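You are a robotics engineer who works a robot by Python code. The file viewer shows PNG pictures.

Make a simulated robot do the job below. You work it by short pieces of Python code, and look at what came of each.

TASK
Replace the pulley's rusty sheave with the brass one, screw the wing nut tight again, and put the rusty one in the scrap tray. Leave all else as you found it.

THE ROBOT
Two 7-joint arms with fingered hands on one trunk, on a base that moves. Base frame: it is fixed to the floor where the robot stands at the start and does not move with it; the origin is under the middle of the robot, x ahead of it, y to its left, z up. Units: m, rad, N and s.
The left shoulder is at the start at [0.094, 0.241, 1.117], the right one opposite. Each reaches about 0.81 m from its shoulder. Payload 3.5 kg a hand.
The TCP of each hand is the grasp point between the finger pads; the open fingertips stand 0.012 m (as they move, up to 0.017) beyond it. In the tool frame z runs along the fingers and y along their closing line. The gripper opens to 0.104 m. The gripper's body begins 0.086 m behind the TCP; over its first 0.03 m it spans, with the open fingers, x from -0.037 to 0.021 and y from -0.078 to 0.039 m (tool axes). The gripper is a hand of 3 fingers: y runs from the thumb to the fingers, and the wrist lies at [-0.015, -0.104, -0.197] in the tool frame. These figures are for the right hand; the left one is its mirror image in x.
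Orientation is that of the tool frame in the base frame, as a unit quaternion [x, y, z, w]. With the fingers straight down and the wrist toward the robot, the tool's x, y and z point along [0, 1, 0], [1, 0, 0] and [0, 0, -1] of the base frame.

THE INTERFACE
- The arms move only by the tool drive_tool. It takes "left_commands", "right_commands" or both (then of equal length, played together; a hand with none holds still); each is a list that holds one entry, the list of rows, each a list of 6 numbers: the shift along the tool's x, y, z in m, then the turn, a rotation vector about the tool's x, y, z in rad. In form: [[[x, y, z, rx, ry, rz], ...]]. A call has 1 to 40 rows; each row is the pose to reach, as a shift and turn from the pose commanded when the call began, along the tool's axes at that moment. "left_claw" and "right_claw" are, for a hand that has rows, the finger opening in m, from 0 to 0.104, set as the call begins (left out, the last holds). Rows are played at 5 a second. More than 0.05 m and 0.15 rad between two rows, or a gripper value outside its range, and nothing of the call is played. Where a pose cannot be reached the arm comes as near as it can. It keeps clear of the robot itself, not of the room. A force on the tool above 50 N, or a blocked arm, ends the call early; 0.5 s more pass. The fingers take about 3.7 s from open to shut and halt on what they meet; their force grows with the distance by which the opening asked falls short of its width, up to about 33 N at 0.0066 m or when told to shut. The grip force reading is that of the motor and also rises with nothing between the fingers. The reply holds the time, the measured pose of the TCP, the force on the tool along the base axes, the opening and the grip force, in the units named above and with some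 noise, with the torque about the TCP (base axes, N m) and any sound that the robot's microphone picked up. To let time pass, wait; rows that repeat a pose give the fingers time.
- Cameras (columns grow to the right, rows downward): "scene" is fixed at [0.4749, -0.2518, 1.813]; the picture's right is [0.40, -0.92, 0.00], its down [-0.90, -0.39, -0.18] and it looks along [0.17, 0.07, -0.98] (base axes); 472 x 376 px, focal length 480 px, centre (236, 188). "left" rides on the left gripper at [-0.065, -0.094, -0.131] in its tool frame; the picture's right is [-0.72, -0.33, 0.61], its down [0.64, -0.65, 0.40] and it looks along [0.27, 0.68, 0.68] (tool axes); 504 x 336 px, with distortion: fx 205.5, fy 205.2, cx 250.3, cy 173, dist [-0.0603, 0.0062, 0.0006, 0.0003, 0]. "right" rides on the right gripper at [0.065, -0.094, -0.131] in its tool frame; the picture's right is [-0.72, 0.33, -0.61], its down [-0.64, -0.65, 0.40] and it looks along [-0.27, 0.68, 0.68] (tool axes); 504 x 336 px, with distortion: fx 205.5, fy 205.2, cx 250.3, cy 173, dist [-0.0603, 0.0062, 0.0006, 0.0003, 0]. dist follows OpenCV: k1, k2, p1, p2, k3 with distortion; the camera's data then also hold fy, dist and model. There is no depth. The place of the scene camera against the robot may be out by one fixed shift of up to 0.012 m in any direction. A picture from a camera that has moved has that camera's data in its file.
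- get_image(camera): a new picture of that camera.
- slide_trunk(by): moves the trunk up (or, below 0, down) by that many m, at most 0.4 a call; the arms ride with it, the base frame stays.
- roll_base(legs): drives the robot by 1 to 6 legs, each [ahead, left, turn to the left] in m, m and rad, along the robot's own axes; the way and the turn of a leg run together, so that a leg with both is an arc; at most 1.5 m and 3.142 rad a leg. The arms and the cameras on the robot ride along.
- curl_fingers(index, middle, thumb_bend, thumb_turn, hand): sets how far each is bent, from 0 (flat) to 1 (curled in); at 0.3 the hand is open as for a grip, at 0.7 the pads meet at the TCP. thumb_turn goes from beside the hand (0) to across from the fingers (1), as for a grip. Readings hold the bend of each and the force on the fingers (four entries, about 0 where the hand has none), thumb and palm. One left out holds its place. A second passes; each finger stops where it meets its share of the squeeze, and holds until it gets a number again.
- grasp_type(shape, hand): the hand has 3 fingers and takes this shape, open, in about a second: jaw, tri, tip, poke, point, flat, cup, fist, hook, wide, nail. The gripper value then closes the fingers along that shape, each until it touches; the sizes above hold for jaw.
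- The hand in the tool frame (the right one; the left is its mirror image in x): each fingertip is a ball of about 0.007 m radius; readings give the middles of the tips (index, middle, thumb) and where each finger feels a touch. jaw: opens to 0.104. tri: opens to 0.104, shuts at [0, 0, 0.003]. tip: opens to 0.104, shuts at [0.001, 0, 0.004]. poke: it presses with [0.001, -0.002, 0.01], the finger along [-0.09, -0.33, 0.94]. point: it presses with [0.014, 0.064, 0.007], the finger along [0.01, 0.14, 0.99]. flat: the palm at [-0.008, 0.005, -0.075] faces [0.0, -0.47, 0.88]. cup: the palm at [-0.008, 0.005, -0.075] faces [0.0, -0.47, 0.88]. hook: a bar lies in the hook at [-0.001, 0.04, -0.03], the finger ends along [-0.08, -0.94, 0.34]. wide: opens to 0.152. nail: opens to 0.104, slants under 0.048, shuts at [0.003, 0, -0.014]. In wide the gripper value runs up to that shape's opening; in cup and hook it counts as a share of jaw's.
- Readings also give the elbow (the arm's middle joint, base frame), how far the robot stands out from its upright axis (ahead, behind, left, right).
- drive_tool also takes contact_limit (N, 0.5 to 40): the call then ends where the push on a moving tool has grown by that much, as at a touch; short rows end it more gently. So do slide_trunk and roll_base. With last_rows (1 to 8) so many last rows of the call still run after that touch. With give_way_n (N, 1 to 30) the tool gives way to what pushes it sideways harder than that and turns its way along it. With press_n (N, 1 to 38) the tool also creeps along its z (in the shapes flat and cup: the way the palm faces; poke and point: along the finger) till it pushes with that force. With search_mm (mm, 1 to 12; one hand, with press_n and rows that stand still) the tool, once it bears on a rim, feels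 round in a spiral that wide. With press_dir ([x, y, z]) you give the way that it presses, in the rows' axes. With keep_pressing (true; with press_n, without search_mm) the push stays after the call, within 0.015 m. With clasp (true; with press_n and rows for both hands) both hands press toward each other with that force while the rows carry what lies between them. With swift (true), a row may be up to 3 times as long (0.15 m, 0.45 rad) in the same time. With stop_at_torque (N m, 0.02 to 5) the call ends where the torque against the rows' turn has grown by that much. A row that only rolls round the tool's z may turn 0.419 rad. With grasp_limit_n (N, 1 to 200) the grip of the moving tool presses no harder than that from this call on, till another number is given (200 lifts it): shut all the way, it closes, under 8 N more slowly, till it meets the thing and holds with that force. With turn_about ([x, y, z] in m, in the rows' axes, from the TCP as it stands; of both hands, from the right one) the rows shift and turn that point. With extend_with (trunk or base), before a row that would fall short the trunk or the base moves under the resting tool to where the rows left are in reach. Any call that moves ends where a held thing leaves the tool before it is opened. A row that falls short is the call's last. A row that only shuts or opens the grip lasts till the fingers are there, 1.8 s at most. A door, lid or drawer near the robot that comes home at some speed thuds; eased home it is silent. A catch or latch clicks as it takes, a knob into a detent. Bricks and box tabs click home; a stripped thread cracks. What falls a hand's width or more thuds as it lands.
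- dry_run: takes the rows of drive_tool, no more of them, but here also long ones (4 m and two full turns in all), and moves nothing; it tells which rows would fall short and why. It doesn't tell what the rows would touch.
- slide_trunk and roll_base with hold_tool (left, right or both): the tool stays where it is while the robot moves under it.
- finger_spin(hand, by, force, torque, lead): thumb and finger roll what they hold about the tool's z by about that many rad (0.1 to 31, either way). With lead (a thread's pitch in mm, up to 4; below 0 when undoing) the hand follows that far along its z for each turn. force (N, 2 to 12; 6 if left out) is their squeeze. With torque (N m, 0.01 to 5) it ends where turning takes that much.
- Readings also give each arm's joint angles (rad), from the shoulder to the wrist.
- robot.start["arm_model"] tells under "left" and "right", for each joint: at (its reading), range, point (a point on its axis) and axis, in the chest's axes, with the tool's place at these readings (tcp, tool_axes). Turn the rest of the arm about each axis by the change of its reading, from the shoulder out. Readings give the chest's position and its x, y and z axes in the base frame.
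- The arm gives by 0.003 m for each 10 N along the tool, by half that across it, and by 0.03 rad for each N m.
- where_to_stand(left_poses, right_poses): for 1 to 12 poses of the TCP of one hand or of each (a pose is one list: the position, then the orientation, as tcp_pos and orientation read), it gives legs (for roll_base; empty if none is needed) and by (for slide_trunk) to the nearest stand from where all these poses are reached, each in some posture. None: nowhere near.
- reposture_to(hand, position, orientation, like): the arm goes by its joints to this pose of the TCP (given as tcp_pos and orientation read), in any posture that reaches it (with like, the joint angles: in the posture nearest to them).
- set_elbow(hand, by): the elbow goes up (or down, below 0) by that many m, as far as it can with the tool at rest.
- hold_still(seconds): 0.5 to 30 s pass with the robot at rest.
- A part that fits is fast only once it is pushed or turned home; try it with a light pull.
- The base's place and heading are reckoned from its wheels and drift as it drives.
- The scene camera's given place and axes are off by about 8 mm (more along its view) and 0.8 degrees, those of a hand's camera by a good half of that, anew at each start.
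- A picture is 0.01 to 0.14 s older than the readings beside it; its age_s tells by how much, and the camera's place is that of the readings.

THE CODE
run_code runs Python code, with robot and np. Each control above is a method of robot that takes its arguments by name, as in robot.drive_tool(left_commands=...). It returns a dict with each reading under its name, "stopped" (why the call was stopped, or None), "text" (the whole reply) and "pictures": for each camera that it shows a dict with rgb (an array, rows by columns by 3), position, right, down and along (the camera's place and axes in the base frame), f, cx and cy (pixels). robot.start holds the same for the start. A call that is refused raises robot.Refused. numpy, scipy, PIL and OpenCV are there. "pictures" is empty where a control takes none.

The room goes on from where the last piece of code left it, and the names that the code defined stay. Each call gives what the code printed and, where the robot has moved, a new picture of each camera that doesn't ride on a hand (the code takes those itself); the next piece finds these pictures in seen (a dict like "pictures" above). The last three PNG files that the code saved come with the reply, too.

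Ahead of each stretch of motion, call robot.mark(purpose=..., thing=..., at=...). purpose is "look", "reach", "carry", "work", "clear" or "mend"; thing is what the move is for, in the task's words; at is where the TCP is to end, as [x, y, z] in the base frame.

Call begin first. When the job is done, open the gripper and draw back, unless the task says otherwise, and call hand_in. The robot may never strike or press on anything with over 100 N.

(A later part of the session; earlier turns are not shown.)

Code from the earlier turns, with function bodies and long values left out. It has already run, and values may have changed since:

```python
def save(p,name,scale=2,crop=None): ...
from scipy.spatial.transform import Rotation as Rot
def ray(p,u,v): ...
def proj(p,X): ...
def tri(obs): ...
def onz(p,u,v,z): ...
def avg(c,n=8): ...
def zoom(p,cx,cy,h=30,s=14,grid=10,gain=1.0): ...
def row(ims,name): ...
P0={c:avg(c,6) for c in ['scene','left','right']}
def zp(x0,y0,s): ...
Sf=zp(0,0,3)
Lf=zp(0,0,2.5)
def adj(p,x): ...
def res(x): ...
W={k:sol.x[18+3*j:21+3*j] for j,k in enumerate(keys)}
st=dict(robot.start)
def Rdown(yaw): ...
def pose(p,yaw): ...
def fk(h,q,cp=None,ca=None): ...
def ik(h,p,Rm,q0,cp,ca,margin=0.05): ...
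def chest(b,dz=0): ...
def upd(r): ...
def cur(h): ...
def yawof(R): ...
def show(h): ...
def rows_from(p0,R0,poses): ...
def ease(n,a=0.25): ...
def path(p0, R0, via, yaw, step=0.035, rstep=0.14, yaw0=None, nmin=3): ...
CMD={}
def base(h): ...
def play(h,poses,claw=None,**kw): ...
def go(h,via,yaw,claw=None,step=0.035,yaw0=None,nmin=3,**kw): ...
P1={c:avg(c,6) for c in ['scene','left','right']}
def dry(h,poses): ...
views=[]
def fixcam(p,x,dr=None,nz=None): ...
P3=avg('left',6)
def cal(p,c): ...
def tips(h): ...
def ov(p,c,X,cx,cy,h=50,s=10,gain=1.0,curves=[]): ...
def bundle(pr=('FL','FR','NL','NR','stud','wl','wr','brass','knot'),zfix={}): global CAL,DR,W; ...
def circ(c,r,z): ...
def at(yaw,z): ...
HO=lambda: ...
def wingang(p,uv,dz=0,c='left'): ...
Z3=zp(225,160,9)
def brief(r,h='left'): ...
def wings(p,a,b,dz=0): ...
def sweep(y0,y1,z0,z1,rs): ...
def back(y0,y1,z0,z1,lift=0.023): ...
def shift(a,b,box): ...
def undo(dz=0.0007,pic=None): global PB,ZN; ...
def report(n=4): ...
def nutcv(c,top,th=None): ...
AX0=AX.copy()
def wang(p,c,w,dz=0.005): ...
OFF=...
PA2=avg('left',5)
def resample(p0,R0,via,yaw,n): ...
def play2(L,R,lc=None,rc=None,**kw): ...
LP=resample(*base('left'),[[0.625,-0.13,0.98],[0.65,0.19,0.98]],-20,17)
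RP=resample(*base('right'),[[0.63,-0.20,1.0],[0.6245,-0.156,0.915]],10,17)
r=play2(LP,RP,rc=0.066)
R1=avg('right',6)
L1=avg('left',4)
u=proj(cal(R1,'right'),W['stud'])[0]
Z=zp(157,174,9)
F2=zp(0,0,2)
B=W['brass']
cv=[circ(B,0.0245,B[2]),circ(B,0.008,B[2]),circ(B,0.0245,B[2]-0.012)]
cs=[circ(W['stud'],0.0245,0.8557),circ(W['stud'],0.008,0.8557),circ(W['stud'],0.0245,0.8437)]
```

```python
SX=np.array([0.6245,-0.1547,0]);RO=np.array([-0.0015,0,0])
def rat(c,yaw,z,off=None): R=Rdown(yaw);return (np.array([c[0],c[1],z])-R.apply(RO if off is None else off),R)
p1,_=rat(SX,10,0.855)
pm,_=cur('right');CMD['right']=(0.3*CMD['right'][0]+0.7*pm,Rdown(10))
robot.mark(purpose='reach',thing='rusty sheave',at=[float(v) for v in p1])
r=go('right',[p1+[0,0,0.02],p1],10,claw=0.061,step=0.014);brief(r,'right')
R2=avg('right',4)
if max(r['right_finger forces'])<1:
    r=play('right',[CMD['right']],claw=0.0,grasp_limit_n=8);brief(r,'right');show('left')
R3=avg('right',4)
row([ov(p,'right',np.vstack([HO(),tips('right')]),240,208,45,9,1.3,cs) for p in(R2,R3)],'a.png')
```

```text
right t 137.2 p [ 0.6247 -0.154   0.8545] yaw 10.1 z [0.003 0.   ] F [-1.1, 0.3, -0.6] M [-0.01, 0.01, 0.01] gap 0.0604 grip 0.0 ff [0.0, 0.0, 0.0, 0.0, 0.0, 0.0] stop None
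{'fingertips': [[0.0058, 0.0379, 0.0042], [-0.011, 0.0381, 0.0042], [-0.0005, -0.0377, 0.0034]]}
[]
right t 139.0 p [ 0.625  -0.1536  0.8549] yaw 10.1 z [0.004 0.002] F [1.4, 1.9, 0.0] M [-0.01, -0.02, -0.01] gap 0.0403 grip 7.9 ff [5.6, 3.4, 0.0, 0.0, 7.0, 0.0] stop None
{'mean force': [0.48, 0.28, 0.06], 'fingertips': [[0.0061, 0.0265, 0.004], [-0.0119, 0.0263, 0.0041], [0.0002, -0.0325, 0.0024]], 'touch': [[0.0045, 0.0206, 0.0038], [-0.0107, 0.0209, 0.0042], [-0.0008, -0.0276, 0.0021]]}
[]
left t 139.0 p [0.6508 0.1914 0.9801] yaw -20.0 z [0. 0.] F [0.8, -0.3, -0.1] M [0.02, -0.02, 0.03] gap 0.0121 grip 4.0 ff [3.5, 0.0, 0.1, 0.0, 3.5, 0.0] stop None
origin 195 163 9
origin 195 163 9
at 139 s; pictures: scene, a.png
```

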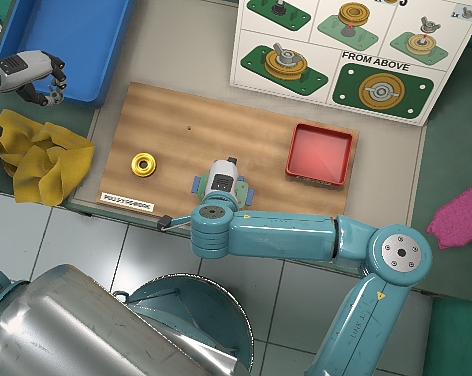

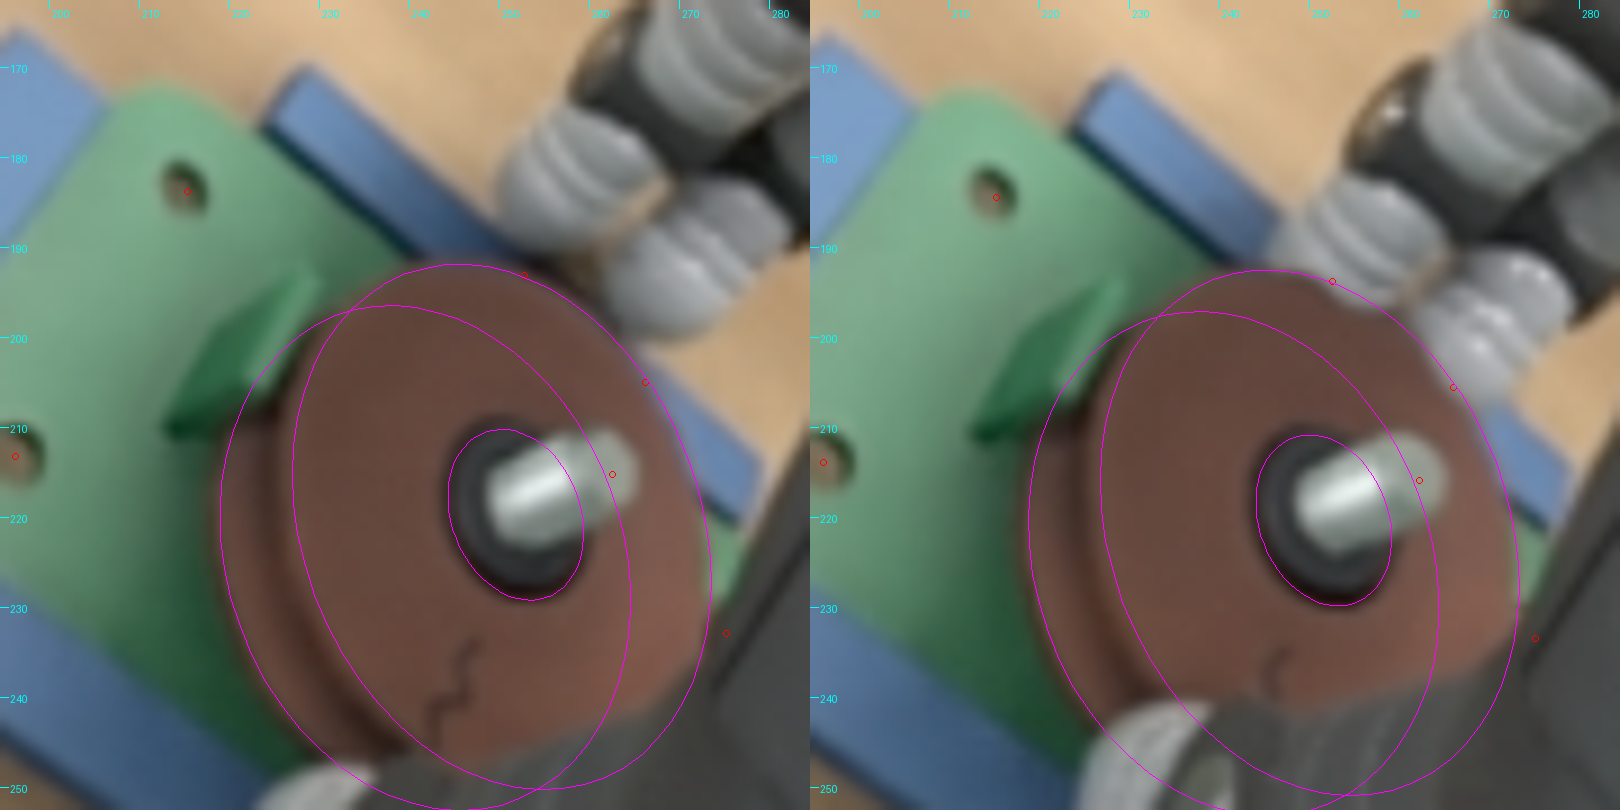

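```python
S_R3=dict(st);GRIP_CMD=CMD['right']
robot.mark(purpose='carry',thing='rusty sheave',at=[0.768,-0.311,0.853])
p0,R0=CMD['right']
r=play('right',[(p0+[0,0,d],R0) for d in [0.001,0.0028,0.0045]]);brief(r,'right')
R4=avg('right',4)
print('sheave',shift(R3,R4,(222,205,246,230)),'hole',shift(R3,R4,(209,177,222,190)),'stop',shift(R3,R4,(222,166,236,176)))
row([zoom(p,240,208,45,9,gain=1.3) for p in(R3,R4)],'a.png')
# tray
tcs=[tri([(fixcam(P0['scene'],CAL['scene'],DR),*Sf(*a)),(cal(P1['left'],'left'),*Lf(*b)),(cal(P1['right'],'right'),*Lf(*c))]) for a,b,c in [((895,373),(952,472),(274,297)),((1057,405),(1056,365),(420,386)),((1030,552),(1210,440),(346,499)),((861,514),(1087,568),(166,399))]]
print(tcs);tray=np.mean([t[0] for t in tcs],0);print(tray)
```

```text
right t 139.9 p [ 0.624  -0.1533  0.8594] yaw 10.1 z [0.003 0.   ] F [0.8, -0.4, -1.5] M [0.02, -0.03, -0.01] gap 0.0411 grip 8.0 ff [4.9, 2.9, 0.0, 0.1, 7.5, 0.0] stop None
{'fingertips': [[0.0059, 0.0251, 0.0046], [-0.0119, 0.0263, 0.0041], [0.0002, -0.0325, 0.0024]], 'touch': [[0.0053, 0.0208, 0.0035], [-0.0099, 0.0202, 0.0043], [-0.0002, -0.0271, 0.0035]]}
[]
sheave [-0.02  0.2 ] hole [-1.8   1.99] stop [-2.24  1.63]
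[(array([ 0.80682436, -0.24603667,  0.86562017]), [0.0003, 0.0012, 0.0011]), (array([ 0.82610839, -0.35612411,  0.86614788]), [0.0011, 0.0007, 0.0011]), (array([ 0.72492389, -0.37317407,  0.86373641]), [0.0013, 0.0003, 0.0012]), (array([ 0.7056198 , -0.26173562,  0.86759315]), [0.001, 0.0017, 0.0021])]
[ 0.76586911 -0.30926762  0.8657744 ]
at 140 s; pictures: scene, a.png
```

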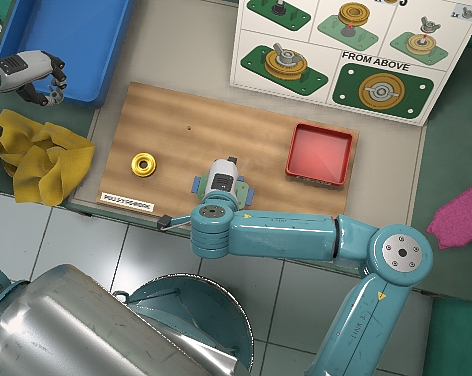

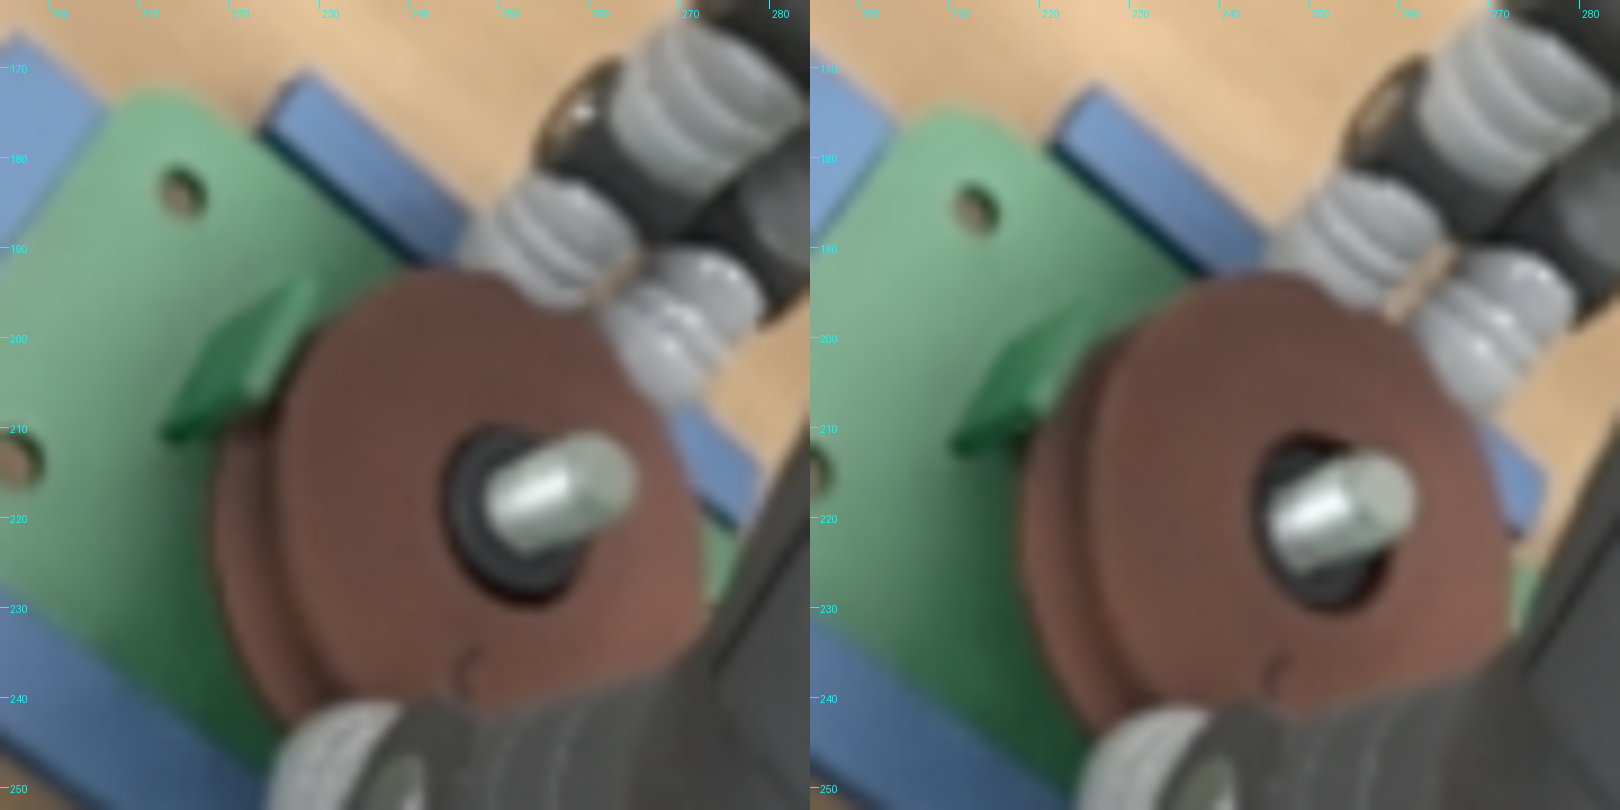

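```python
p0,R0=CMD['right']
up=[(p0+[0,0,d],R0) for d in [0.002,0.0055,0.011,0.019,0.030]]
pt,Rt=rat(tray,55,0.886,np.array([-0.002,0.0,0]))
pz=up+path(up[-1][0],R0,[up[-1][0]+[0.01,-0.01,0.035],pt+[-0.01,0.01,0.04],pt],55,step=0.03)[1:]
r=play('right',pz);brief(r,'right')
R5=avg('right',3);save(R5,'r.png',2)
if r['stopped'] is None:
    r=play('right',[(np.array([pt[0],pt[1],z]),Rt) for z in [0.881,0.876,0.871,0.866,0.861,0.857,0.8545,0.8525,0.851,0.8495,0.848,0.8465]],contact_limit=3);brief(r,'right')
R6=avg('right',3);zoom(R6,245,215,90,5,gain=1.2).save('a.png')
```

```text
right t 143.4 p [ 0.7647 -0.3072  0.888 ] yaw 54.8 z [-0.001  0.004] F [1.2, -0.2, -1.7] M [0.01, -0.02, 0.02] gap 0.0405 grip 7.6 ff [4.5, 3.0, 0.1, 0.0, 7.3, 0.0] stop None
{'fingertips': [[0.0059, 0.0251, 0.0046], [-0.0119, 0.0263, 0.0041], [-0.0014, -0.0335, 0.0027]], 'touch': [[0.0044, 0.021, 0.004], [-0.0103, 0.0203, 0.0043], [-0.0025, -0.0272, 0.0031]]}
[]
right t 146.3 p [ 0.7656 -0.3069  0.8534] yaw 54.7 z [0.001 0.004] F [0.4, -0.9, -0.4] M [0.0, 0.01, -0.03] gap 0.0413 grip 8.1 ff [4.6, 2.9, 0.1, 0.1, 7.4, 0.1] stop stopped in row 12 (right hand): the force on the tool changed by as much as was asked; the commanded pose now lies on the row's line, as far along as the tool got
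{'fingertips': [[0.0059, 0.0251, 0.0046], [-0.0116, 0.0246, 0.0039], [-0.0002, -0.0331, 0.0029]], 'touch': [[0.0043, 0.0207, 0.0037], [-0.0103, 0.0202, 0.0046], [-0.0009, -0.0268, 0.0034]]}
["stopped in row 12 (right hand): the force on the tool changed by as much as was asked; the commanded pose now lies on the row's line, as far along as the tool got"]
at 146 s; pictures: scene, r.png, a.png
```

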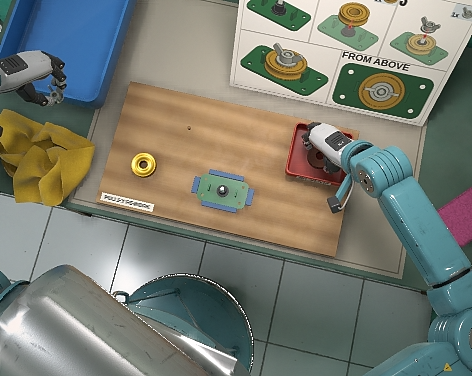

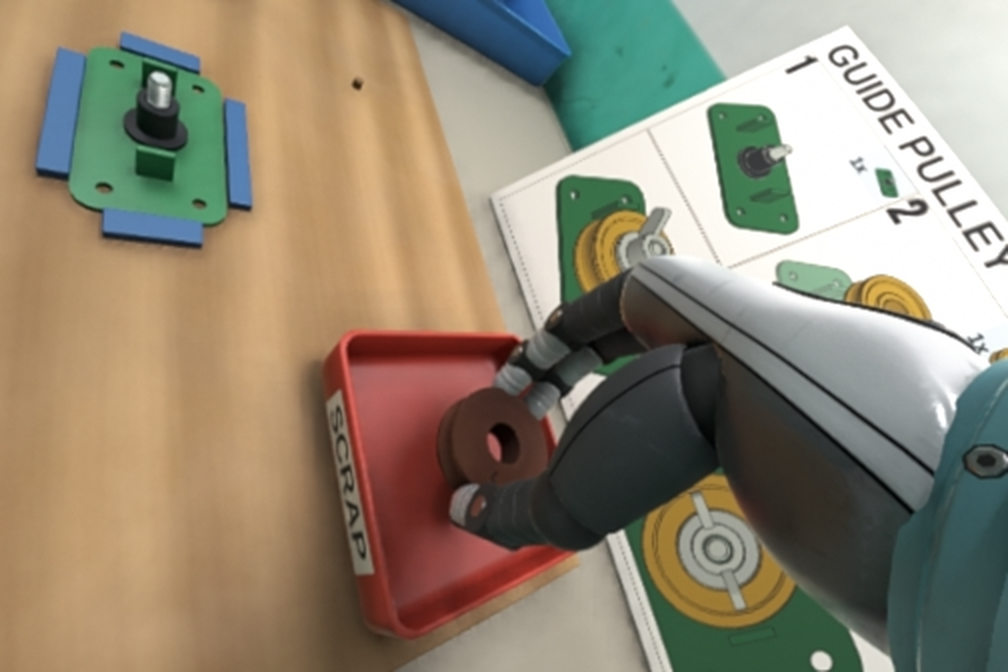

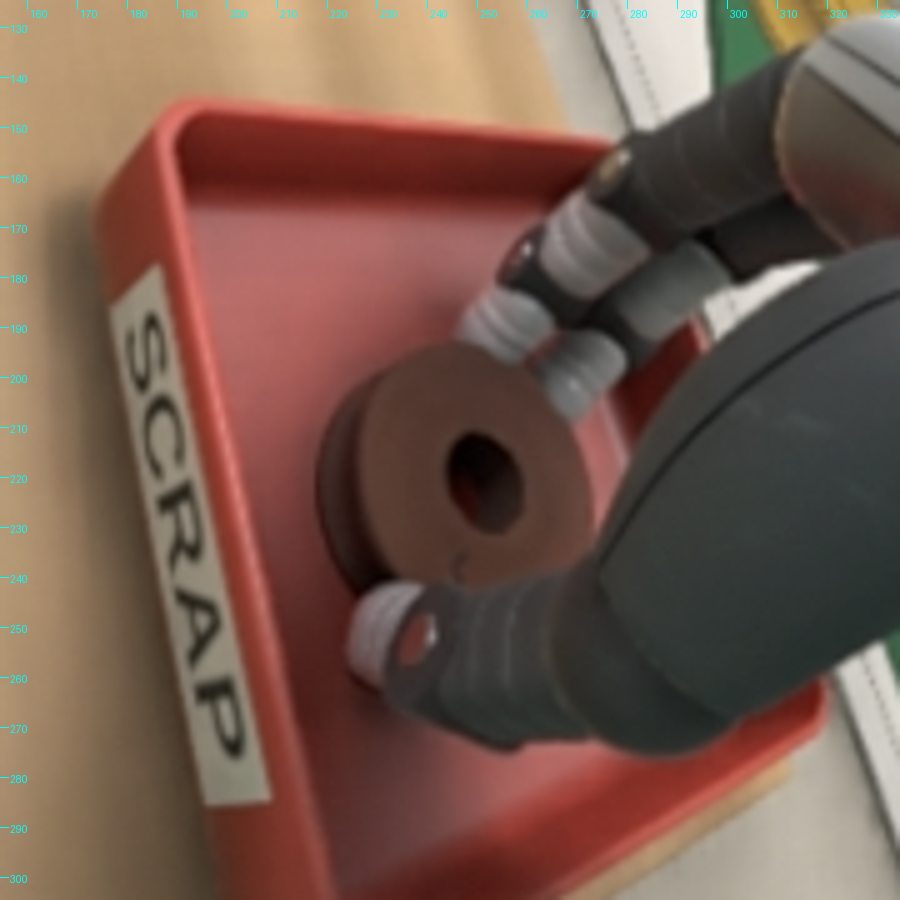

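```python
robot.mark(purpose='clear',thing='rusty sheave',at=[0.765,-0.307,0.90])
p0,R0=cur('right');R0=Rdown(55);CMD['right']=(p0,R0)
r=play('right',[(p0,R0)],claw=0.057);brief(r,'right')
pb,Rb=rat(W['brass'],25,0.872,np.array([-0.0015,0.0015,0]))
robot.mark(purpose='reach',thing='brass sheave',at=[float(pb[0]),float(pb[1]),0.850])
r=go('right',[p0+[0,0,0.03],p0+[0,0,0.075],pb+[0,0,0.075],pb],25,step=0.035);brief(r,'right');show('left')
R7=avg('right',5)
ov(R7,'right',tips('right'),235,220,55,9,1.1,cv).save('a.png')
```

```text
right t 147.4 p [ 0.7655 -0.307   0.8533] yaw 54.7 z [0.001 0.004] F [0.6, 0.1, -0.9] M [0.03, 0.01, 0.01] gap 0.0566 grip 0.1 ff [0.1, 0.1, 0.1, 0.1, 0.0, 0.1] stop None
{'mean force': [-0.16, 0.22, 0.05], 'fingertips': [[0.0069, 0.0348, 0.0039], [-0.011, 0.035, 0.0045], [-0.0002, -0.0381, 0.0028]]}
[]
right t 151.3 p [0.6093 0.0132 0.8711] yaw 25.3 z [-0.002 -0.006] F [0.7, -0.2, -0.3] M [0.04, 0.03, -0.01] gap 0.0563 grip 0.0 ff [0.0, 0.1, 0.0, 0.0, 0.1, 0.0] stop None
{'fingertips': [[0.0063, 0.0362, 0.0038], [-0.011, 0.035, 0.0045], [0.0002, -0.0371, 0.0023]]}
[]
left t 151.3 p [0.6507 0.1912 0.9803] yaw -20.0 z [ 0.001 -0.002] F [-0.2, -0.4, -1.2] M [0.01, 0.0, 0.02] gap 0.0121 grip 4.1 ff [3.4, 0.0, 0.0, 0.0, 3.6, 0.0] stop None
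origin 180 165 9
at 151 s; pictures: scene, a.png
```

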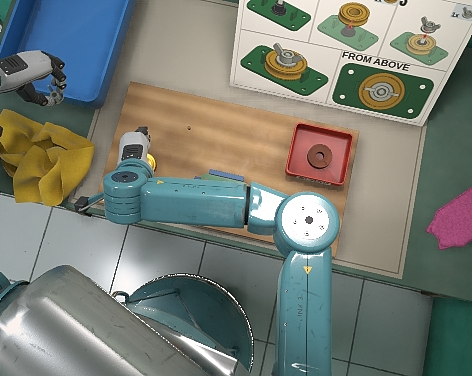

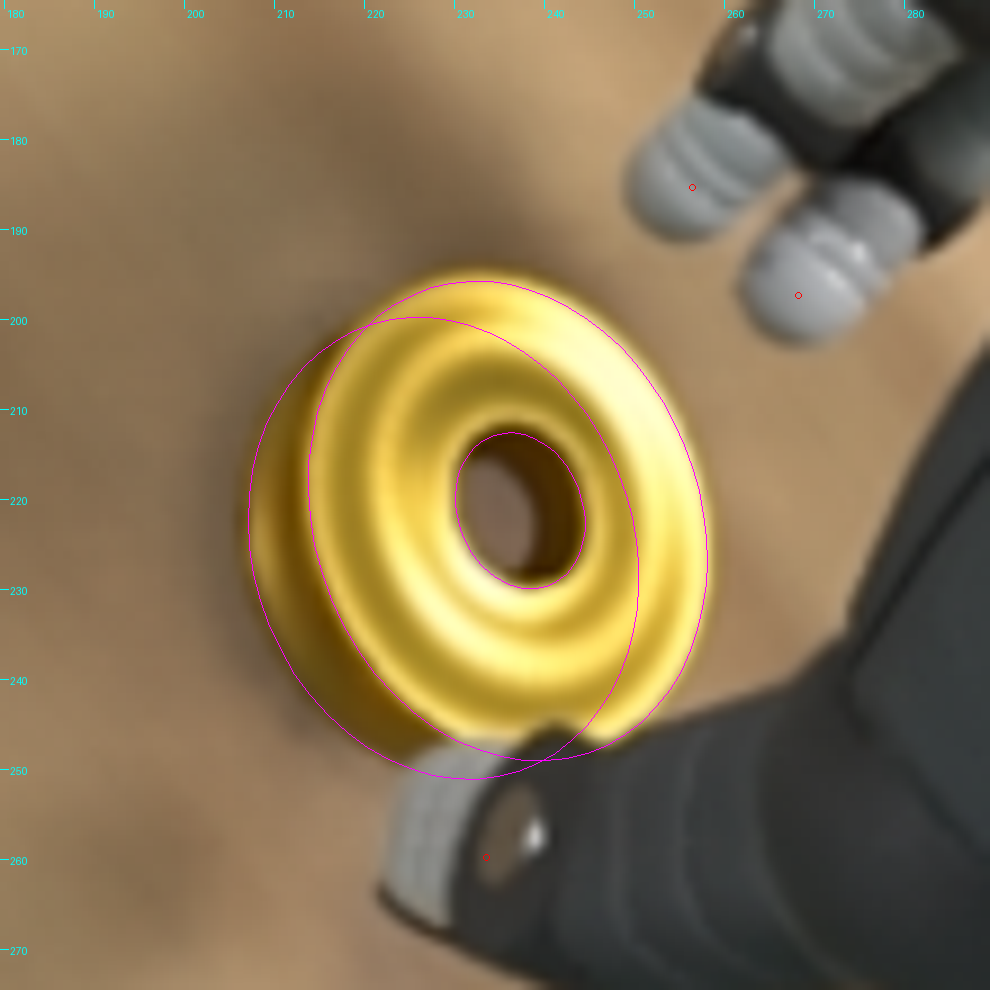

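```python
CMD['right']=None;p0,_=cur('right')
pb,Rb=rat(W['brass']+[0.0003,0,0],25,0.85,np.array([-0.0018,0.0003,0]))
zs=[0.868,0.864,0.860,0.8565,0.854,0.8522,0.851,0.8498,0.8488]
pz=[(np.append(p0[:2]+(pb[:2]-p0[:2])*min(1,(i+1)/3),z),Rb) for i,z in enumerate(zs)]
r=play('right',pz,contact_limit=3);brief(r,'right')
if r['stopped'] or max(r['right_finger forces'])>0.5:
    p0,_=cur('right');zt_=p0[2];print('touch',zt_)
    if CMD['right'] is None:CMD['right']=(np.append(pb[:2],zt_),Rb)
    tgt=(np.append(pb[:2],zt_+0.0005),Rb)
else: tgt=CMD['right']
if cur('right')[0][2]<0.853:
    r=play('right',[tgt]*5,claw=0.0,grasp_limit_n=9);brief(r,'right')
R8=avg('right',5)
ov(R8,'right',tips('right'),245,215,50,9,1.1,cv).save('a.png')
```

```text
right t 153.4 p [0.6087 0.019  0.8486] yaw 24.9 z [0.003 0.008] F [-0.1, -0.5, -1.0] M [0.01, -0.02, 0.04] gap 0.0563 grip 0.0 ff [0.1, 0.1, 0.1, 0.0, 0.1, 0.0] stop None
{'fingertips': [[0.0063, 0.0362, 0.0038], [-0.011, 0.035, 0.0045], [0.0002, -0.0371, 0.0023]]}
[]
right t 155.4 p [0.6084 0.0191 0.8485] yaw 24.9 z [0.003 0.008] F [0.3, 0.2, 0.4] M [0.02, 0.01, 0.04] gap 0.042 grip 8.4 ff [5.1, 3.9, 0.0, 0.1, 9.0, 0.0] stop None
{'mean force': [0.09, 0.1, 0.01], 'fingertips': [[0.0057, 0.0269, 0.0036], [-0.0106, 0.0283, 0.0039], [0.0001, -0.0302, 0.0031]], 'touch': [[0.0032, 0.0235, 0.0045], [-0.0113, 0.023, 0.0042], [0.0007, -0.025, 0.0033]]}
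[]
origin 195 165 9
at 155 s; pictures: scene, a.png
```

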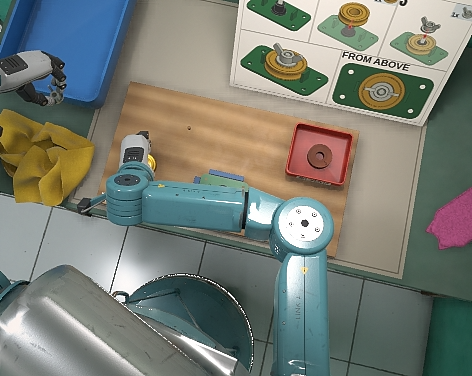

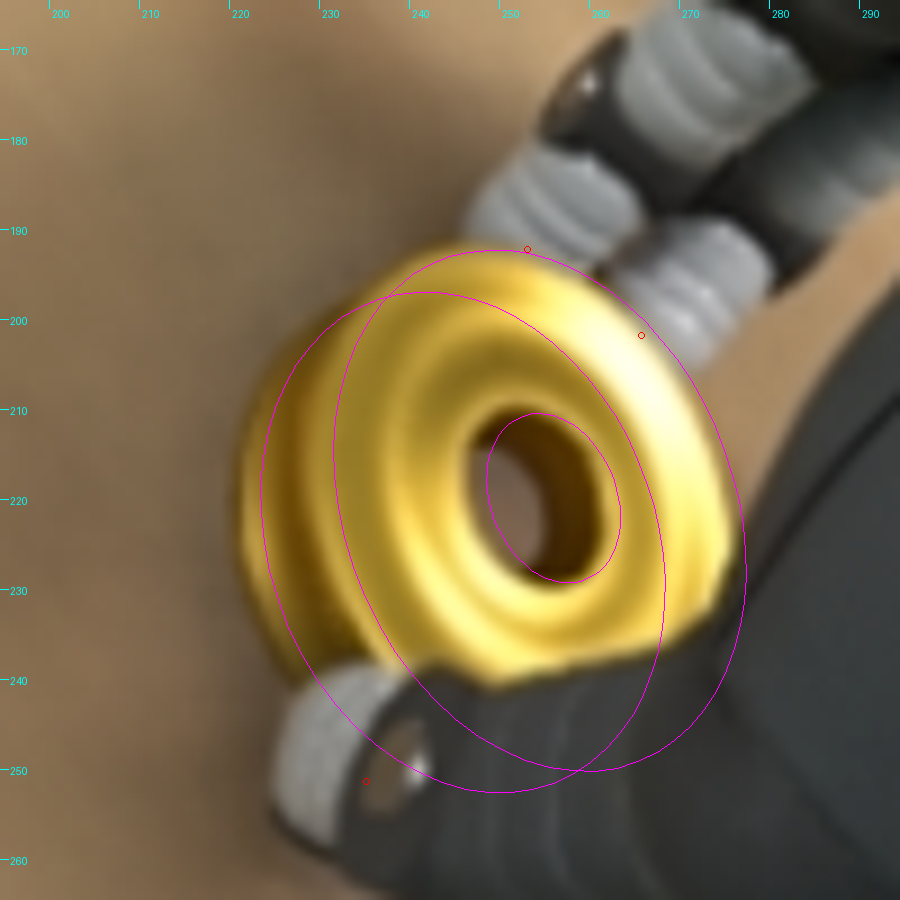

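```python
def blend(h,k=0.5):
    p,R=CMD[h];pm,Rm=cur(h);CMD[h]=(p+k*(pm-p),Rot.from_rotvec(k*(Rm*R.inv()).as_rotvec())*R)
blend('right',0.7)
BO=np.array([-0.0018,-0.0003,0])
ph,Rh=rat([0.6232,-0.1548],10,0.887,BO)
robot.mark(purpose='carry',thing='brass sheave',at=[float(ph[0]),float(ph[1]),0.855])
p0,_=CMD['right']
r=go('right',[p0+[0,0,0.06],ph+[0,0,0.03],ph],10,step=0.022);brief(r,'right');print(ph)
R9=avg('right',6)
def stackcv(c): return [circ(c,0.008,0.8562),circ(c,0.004,0.869),circ(c,0.012,0.8437)]
p,R=cur('right');sc_=p+R.apply(BO)
row([zoom(R9,240,220,45,9),ov(R9,'right',HO(),240,220,45,9,1.0,stackcv(W['stud'])+[circ(sc_,0.025,p[2]+0.0005),circ(sc_,0.0084,p[2]+0.0005),circ(sc_,0.025,p[2]-0.0115)])],'a.png')
```

```text
right t 158.7 p [ 0.624  -0.1528  0.8866] yaw 10.0 z [0.003 0.   ] F [0.1, -0.3, -1.4] M [0.01, 0.01, -0.01] gap 0.0416 grip 9.4 ff [4.8, 4.0, 0.1, 0.0, 8.7, 0.1] stop None
{'fingertips': [[0.0057, 0.0269, 0.0036], [-0.0106, 0.0283, 0.0039], [0.0001, -0.0302, 0.0031]], 'touch': [[0.0032, 0.0232, 0.0046], [-0.0112, 0.0227, 0.0034], [-0.0014, -0.0247, 0.0027]]}
[]
[ 0.62318288 -0.15297525  0.887     ]
origin 195 175 9
at 159 s; pictures: scene, a.png
```

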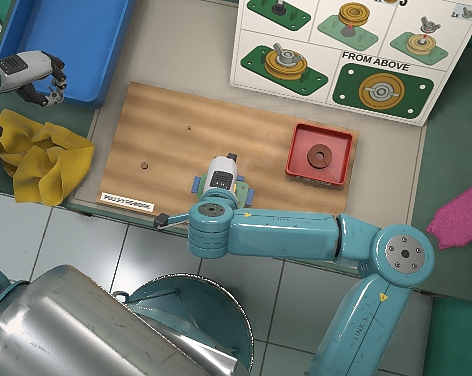

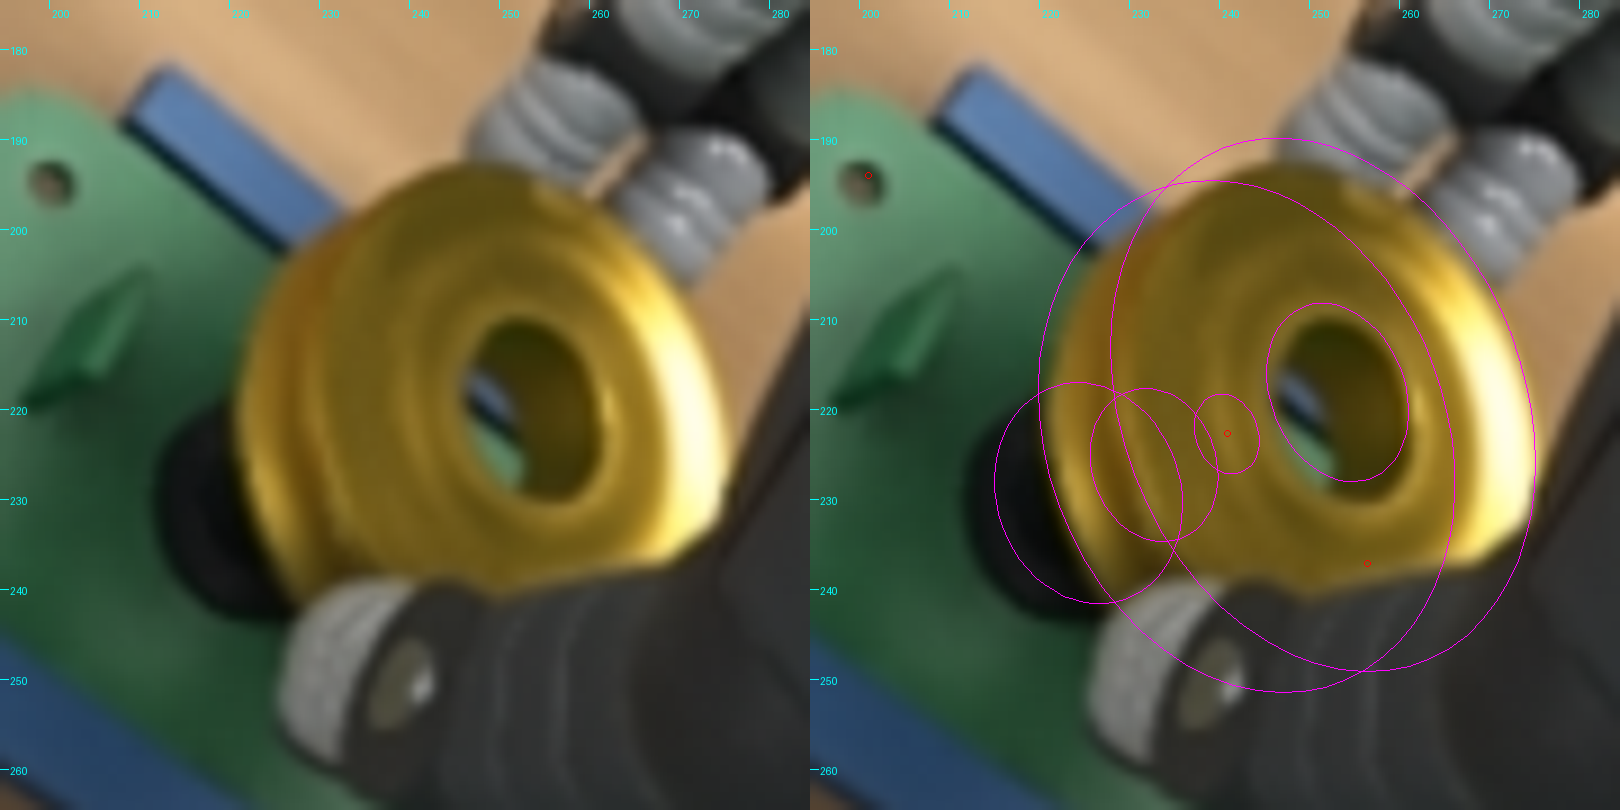

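```python
sc=avg('scene',5);L2=avg('left',5)
u=proj(cal(L2,'left'),W['brass']-[0,0,0.012])[0];v=proj(cal(R9,'right'),W['brass']-[0,0,0.012])[0]
row([zoom(sc,144,166,20,12),zoom(L2,u[0],u[1],20,12),zoom(R9,v[0],v[1],20,12)],'b.png')
def rel(p,bore,hole,dtop):
    q=cal(p,'right');ztcp=p['position'][2]-0.131
    return onz(q,*bore,ztcp+dtop)-onz(q,*hole,W['FL'][2]),ztcp
Za=zp(195,163,9);Zb=zp(195,175,9)
a=rel(R3,Za(513,515),Za(184,189),0.0008);b=rel(R9,Zb(533,410),Zb(51,186),0.0011)
print(a,b,(b[0]-a[0]).round(4),(W['stud']-W['FL']).round(4))
save(L2,'l.png',2)
```

```text
(array([-0.01124258, -0.04110705,  0.01754223]), np.float64(0.8557)) (array([-0.0102235 , -0.04230541,  0.04814223]), np.float64(0.8859999999999997)) [ 0.001  -0.0012  0.0306] [-0.0102 -0.0411  0.03  ]
at 159 s; pictures: b.png, l.png
```

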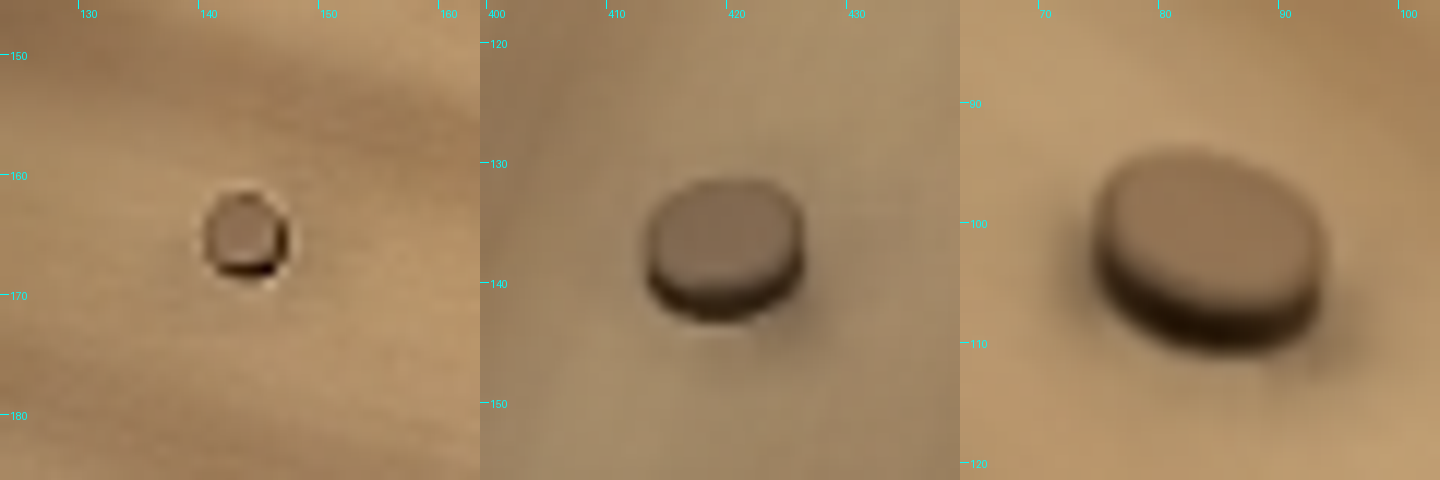

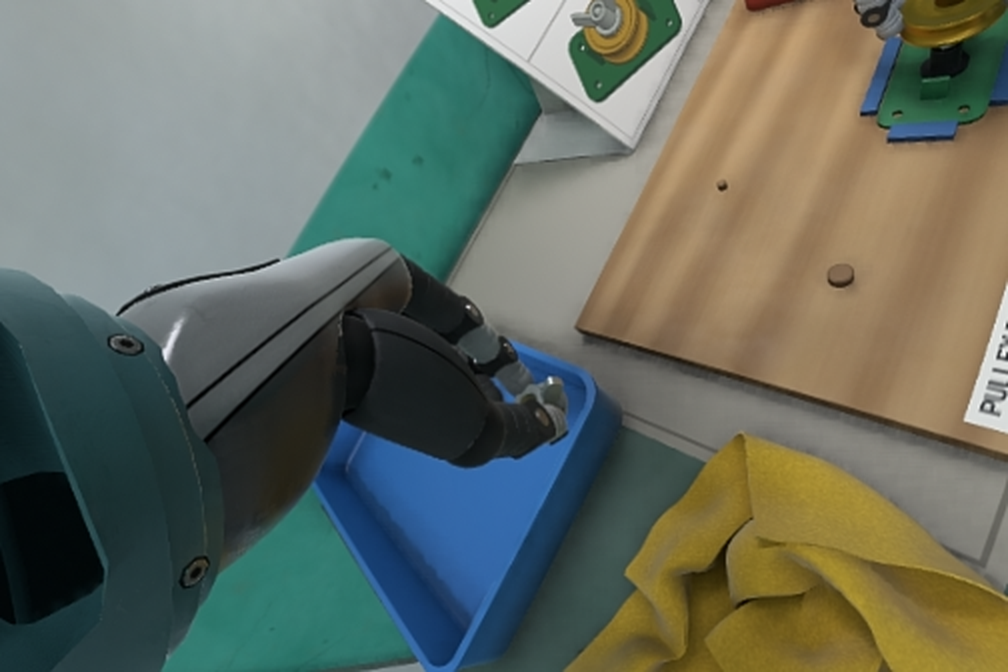

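```python
p0,R0=CMD['right'];p1=np.array([p0[0]-0.0007,p0[1]+0.0012,0.869])
r=play('right',[(np.append(p1[:2],z),R0) for z in [0.885,0.881,0.877,0.873,0.870,0.869]],contact_limit=3);brief(r,'right')
R10=avg('right',6);L3=avg('left',5)
row([zoom(R10,240,215,45,9,gain=1.3),ov(R10,'right',HO(),240,215,45,9,1.3,stackcv(W['stud']))],'a.png')
zoom(L3,468,35,35,12,gain=1.4).save('b.png')
```

```text
right t 160.3 p [ 0.622  -0.1502  0.8688] yaw 10.0 z [0.003 0.   ] F [-0.8, 0.3, -1.3] M [-0.04, 0.01, 0.02] gap 0.0396 grip 8.9 ff [4.6, 4.1, 0.1, 0.1, 8.6, 0.1] stop None
{'fingertips': [[0.0057, 0.0269, 0.0036], [-0.0106, 0.0283, 0.0039], [0.0001, -0.0302, 0.0031]], 'touch': [[0.004, 0.0229, 0.0037], [-0.0118, 0.0227, 0.0041], [0.0002, -0.0245, 0.0034]]}
[]
origin 195 170 9
at 160 s; pictures: scene, a.png, b.png
```

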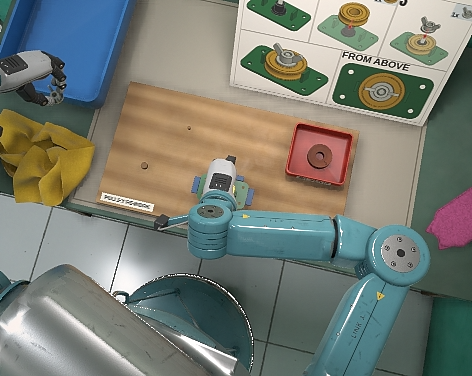

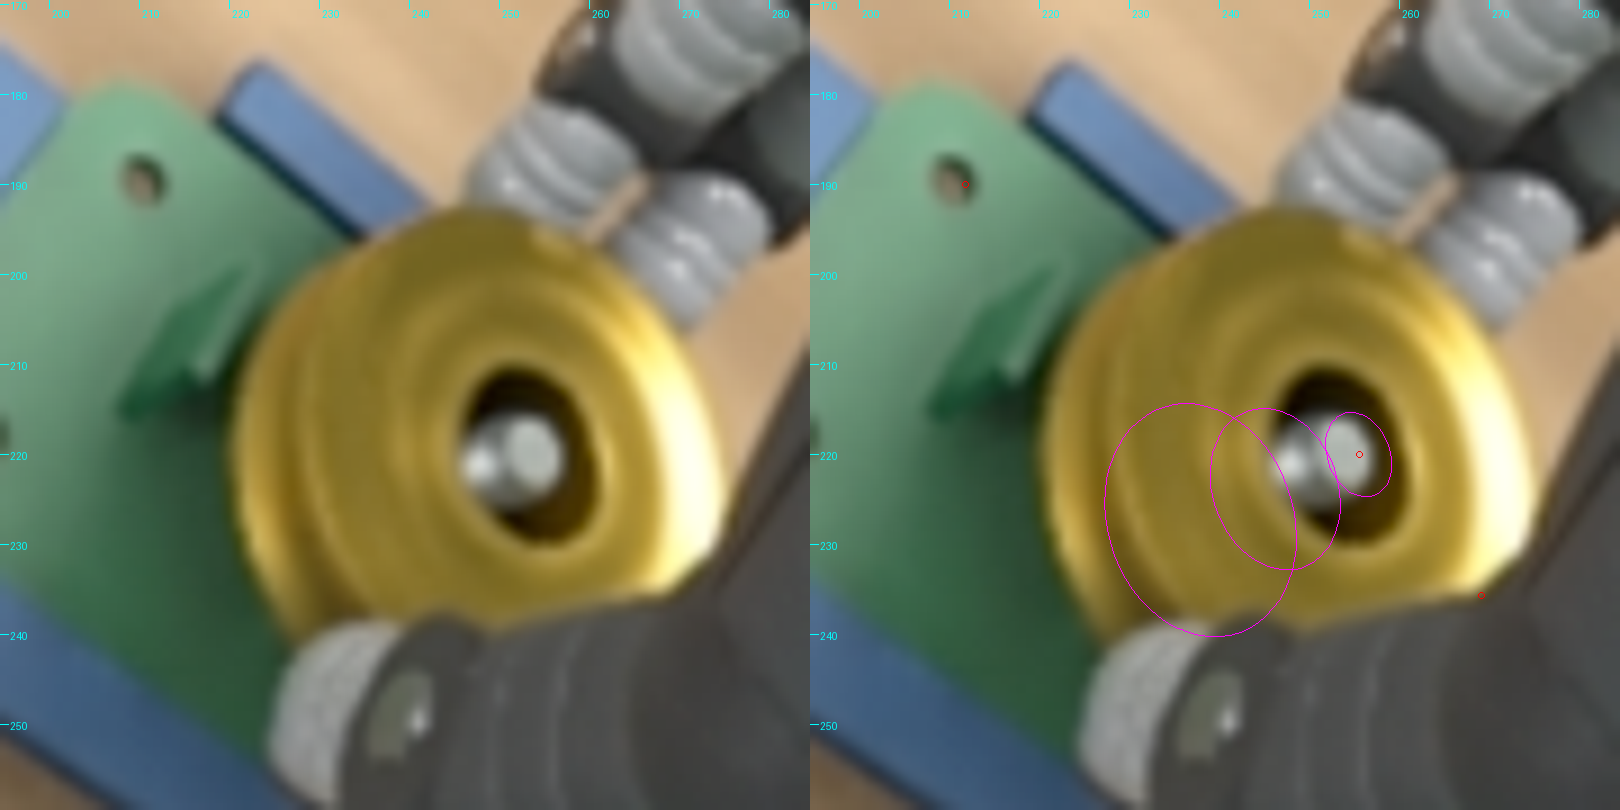

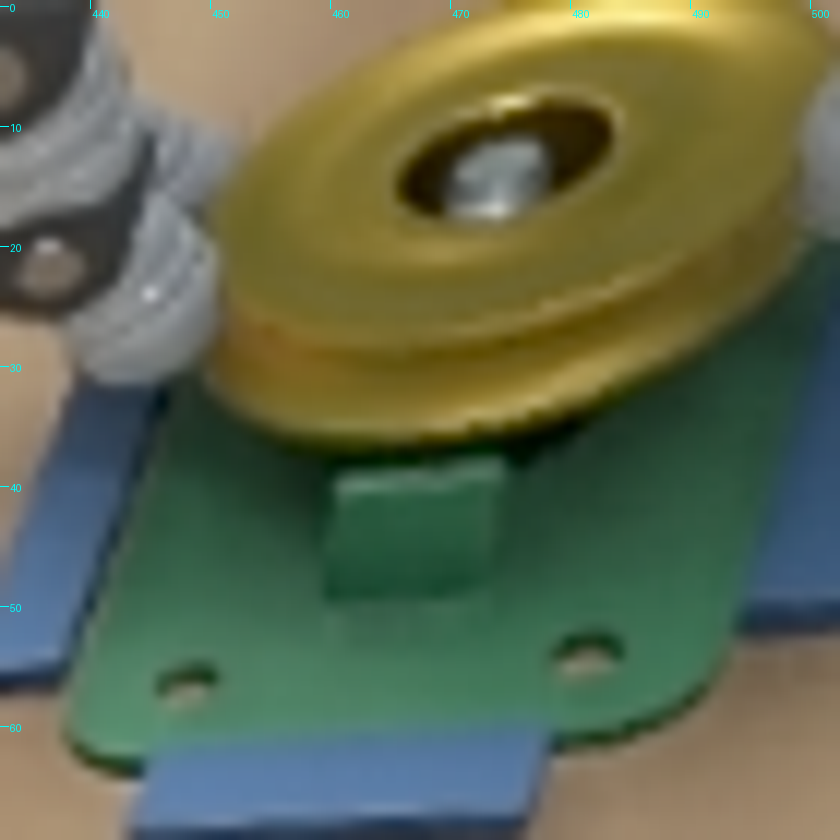

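```python
Za=zp(195,170,9);Zb=zp(433,0,12);qa,qb=cal(R10,'right'),cal(L3,'left')
d=tri([(qa,*Za(534,453)),(qb,*Zb(502,162))])[0]-tri([(qa,*Za(531,456)),(qb,*Zb(507,161))])[0];print(d)
p0,R0=CMD['right'];xy=p0[:2]+np.clip(d[:2],-0.0006,0.0006)
r=play('right',[(np.append(xy,z),R0) for z in [0.868,0.8665,0.865,0.863,0.861,0.859,0.8572,0.8558,0.8545,0.8533,0.8522]],contact_limit=4);brief(r,'right')
R11=avg('right',6);L4=avg('left',5)
row([zoom(R11,240,215,45,9,gain=1.3),zoom(L4,468,35,35,11,gain=1.4)],'a.png')
```

```text
[ 0.00046828 -0.00007974 -0.00006031]
right t 163.1 p [ 0.6232 -0.1521  0.8552] yaw 10.0 z [0.003 0.   ] F [1.0, -0.1, -0.3] M [0.0, 0.04, -0.02] gap 0.0394 grip 9.2 ff [4.6, 4.1, 0.0, 0.0, 8.6, 0.0] stop stopped in row 11 (right hand): the force on the tool changed by as much as was asked; the commanded pose now lies on the row's line, as far along as the tool got
{'fingertips': [[0.0057, 0.0269, 0.0036], [-0.0106, 0.0283, 0.0039], [0.0, -0.0304, 0.0041]], 'touch': [[0.0042, 0.0233, 0.004], [-0.0104, 0.0223, 0.0041], [0.0008, -0.0252, 0.0042]]}
["stopped in row 11 (right hand): the force on the tool changed by as much as was asked; the commanded pose now lies on the row's line, as far along as the tool got"]
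at 163 s; pictures: scene, a.png
```

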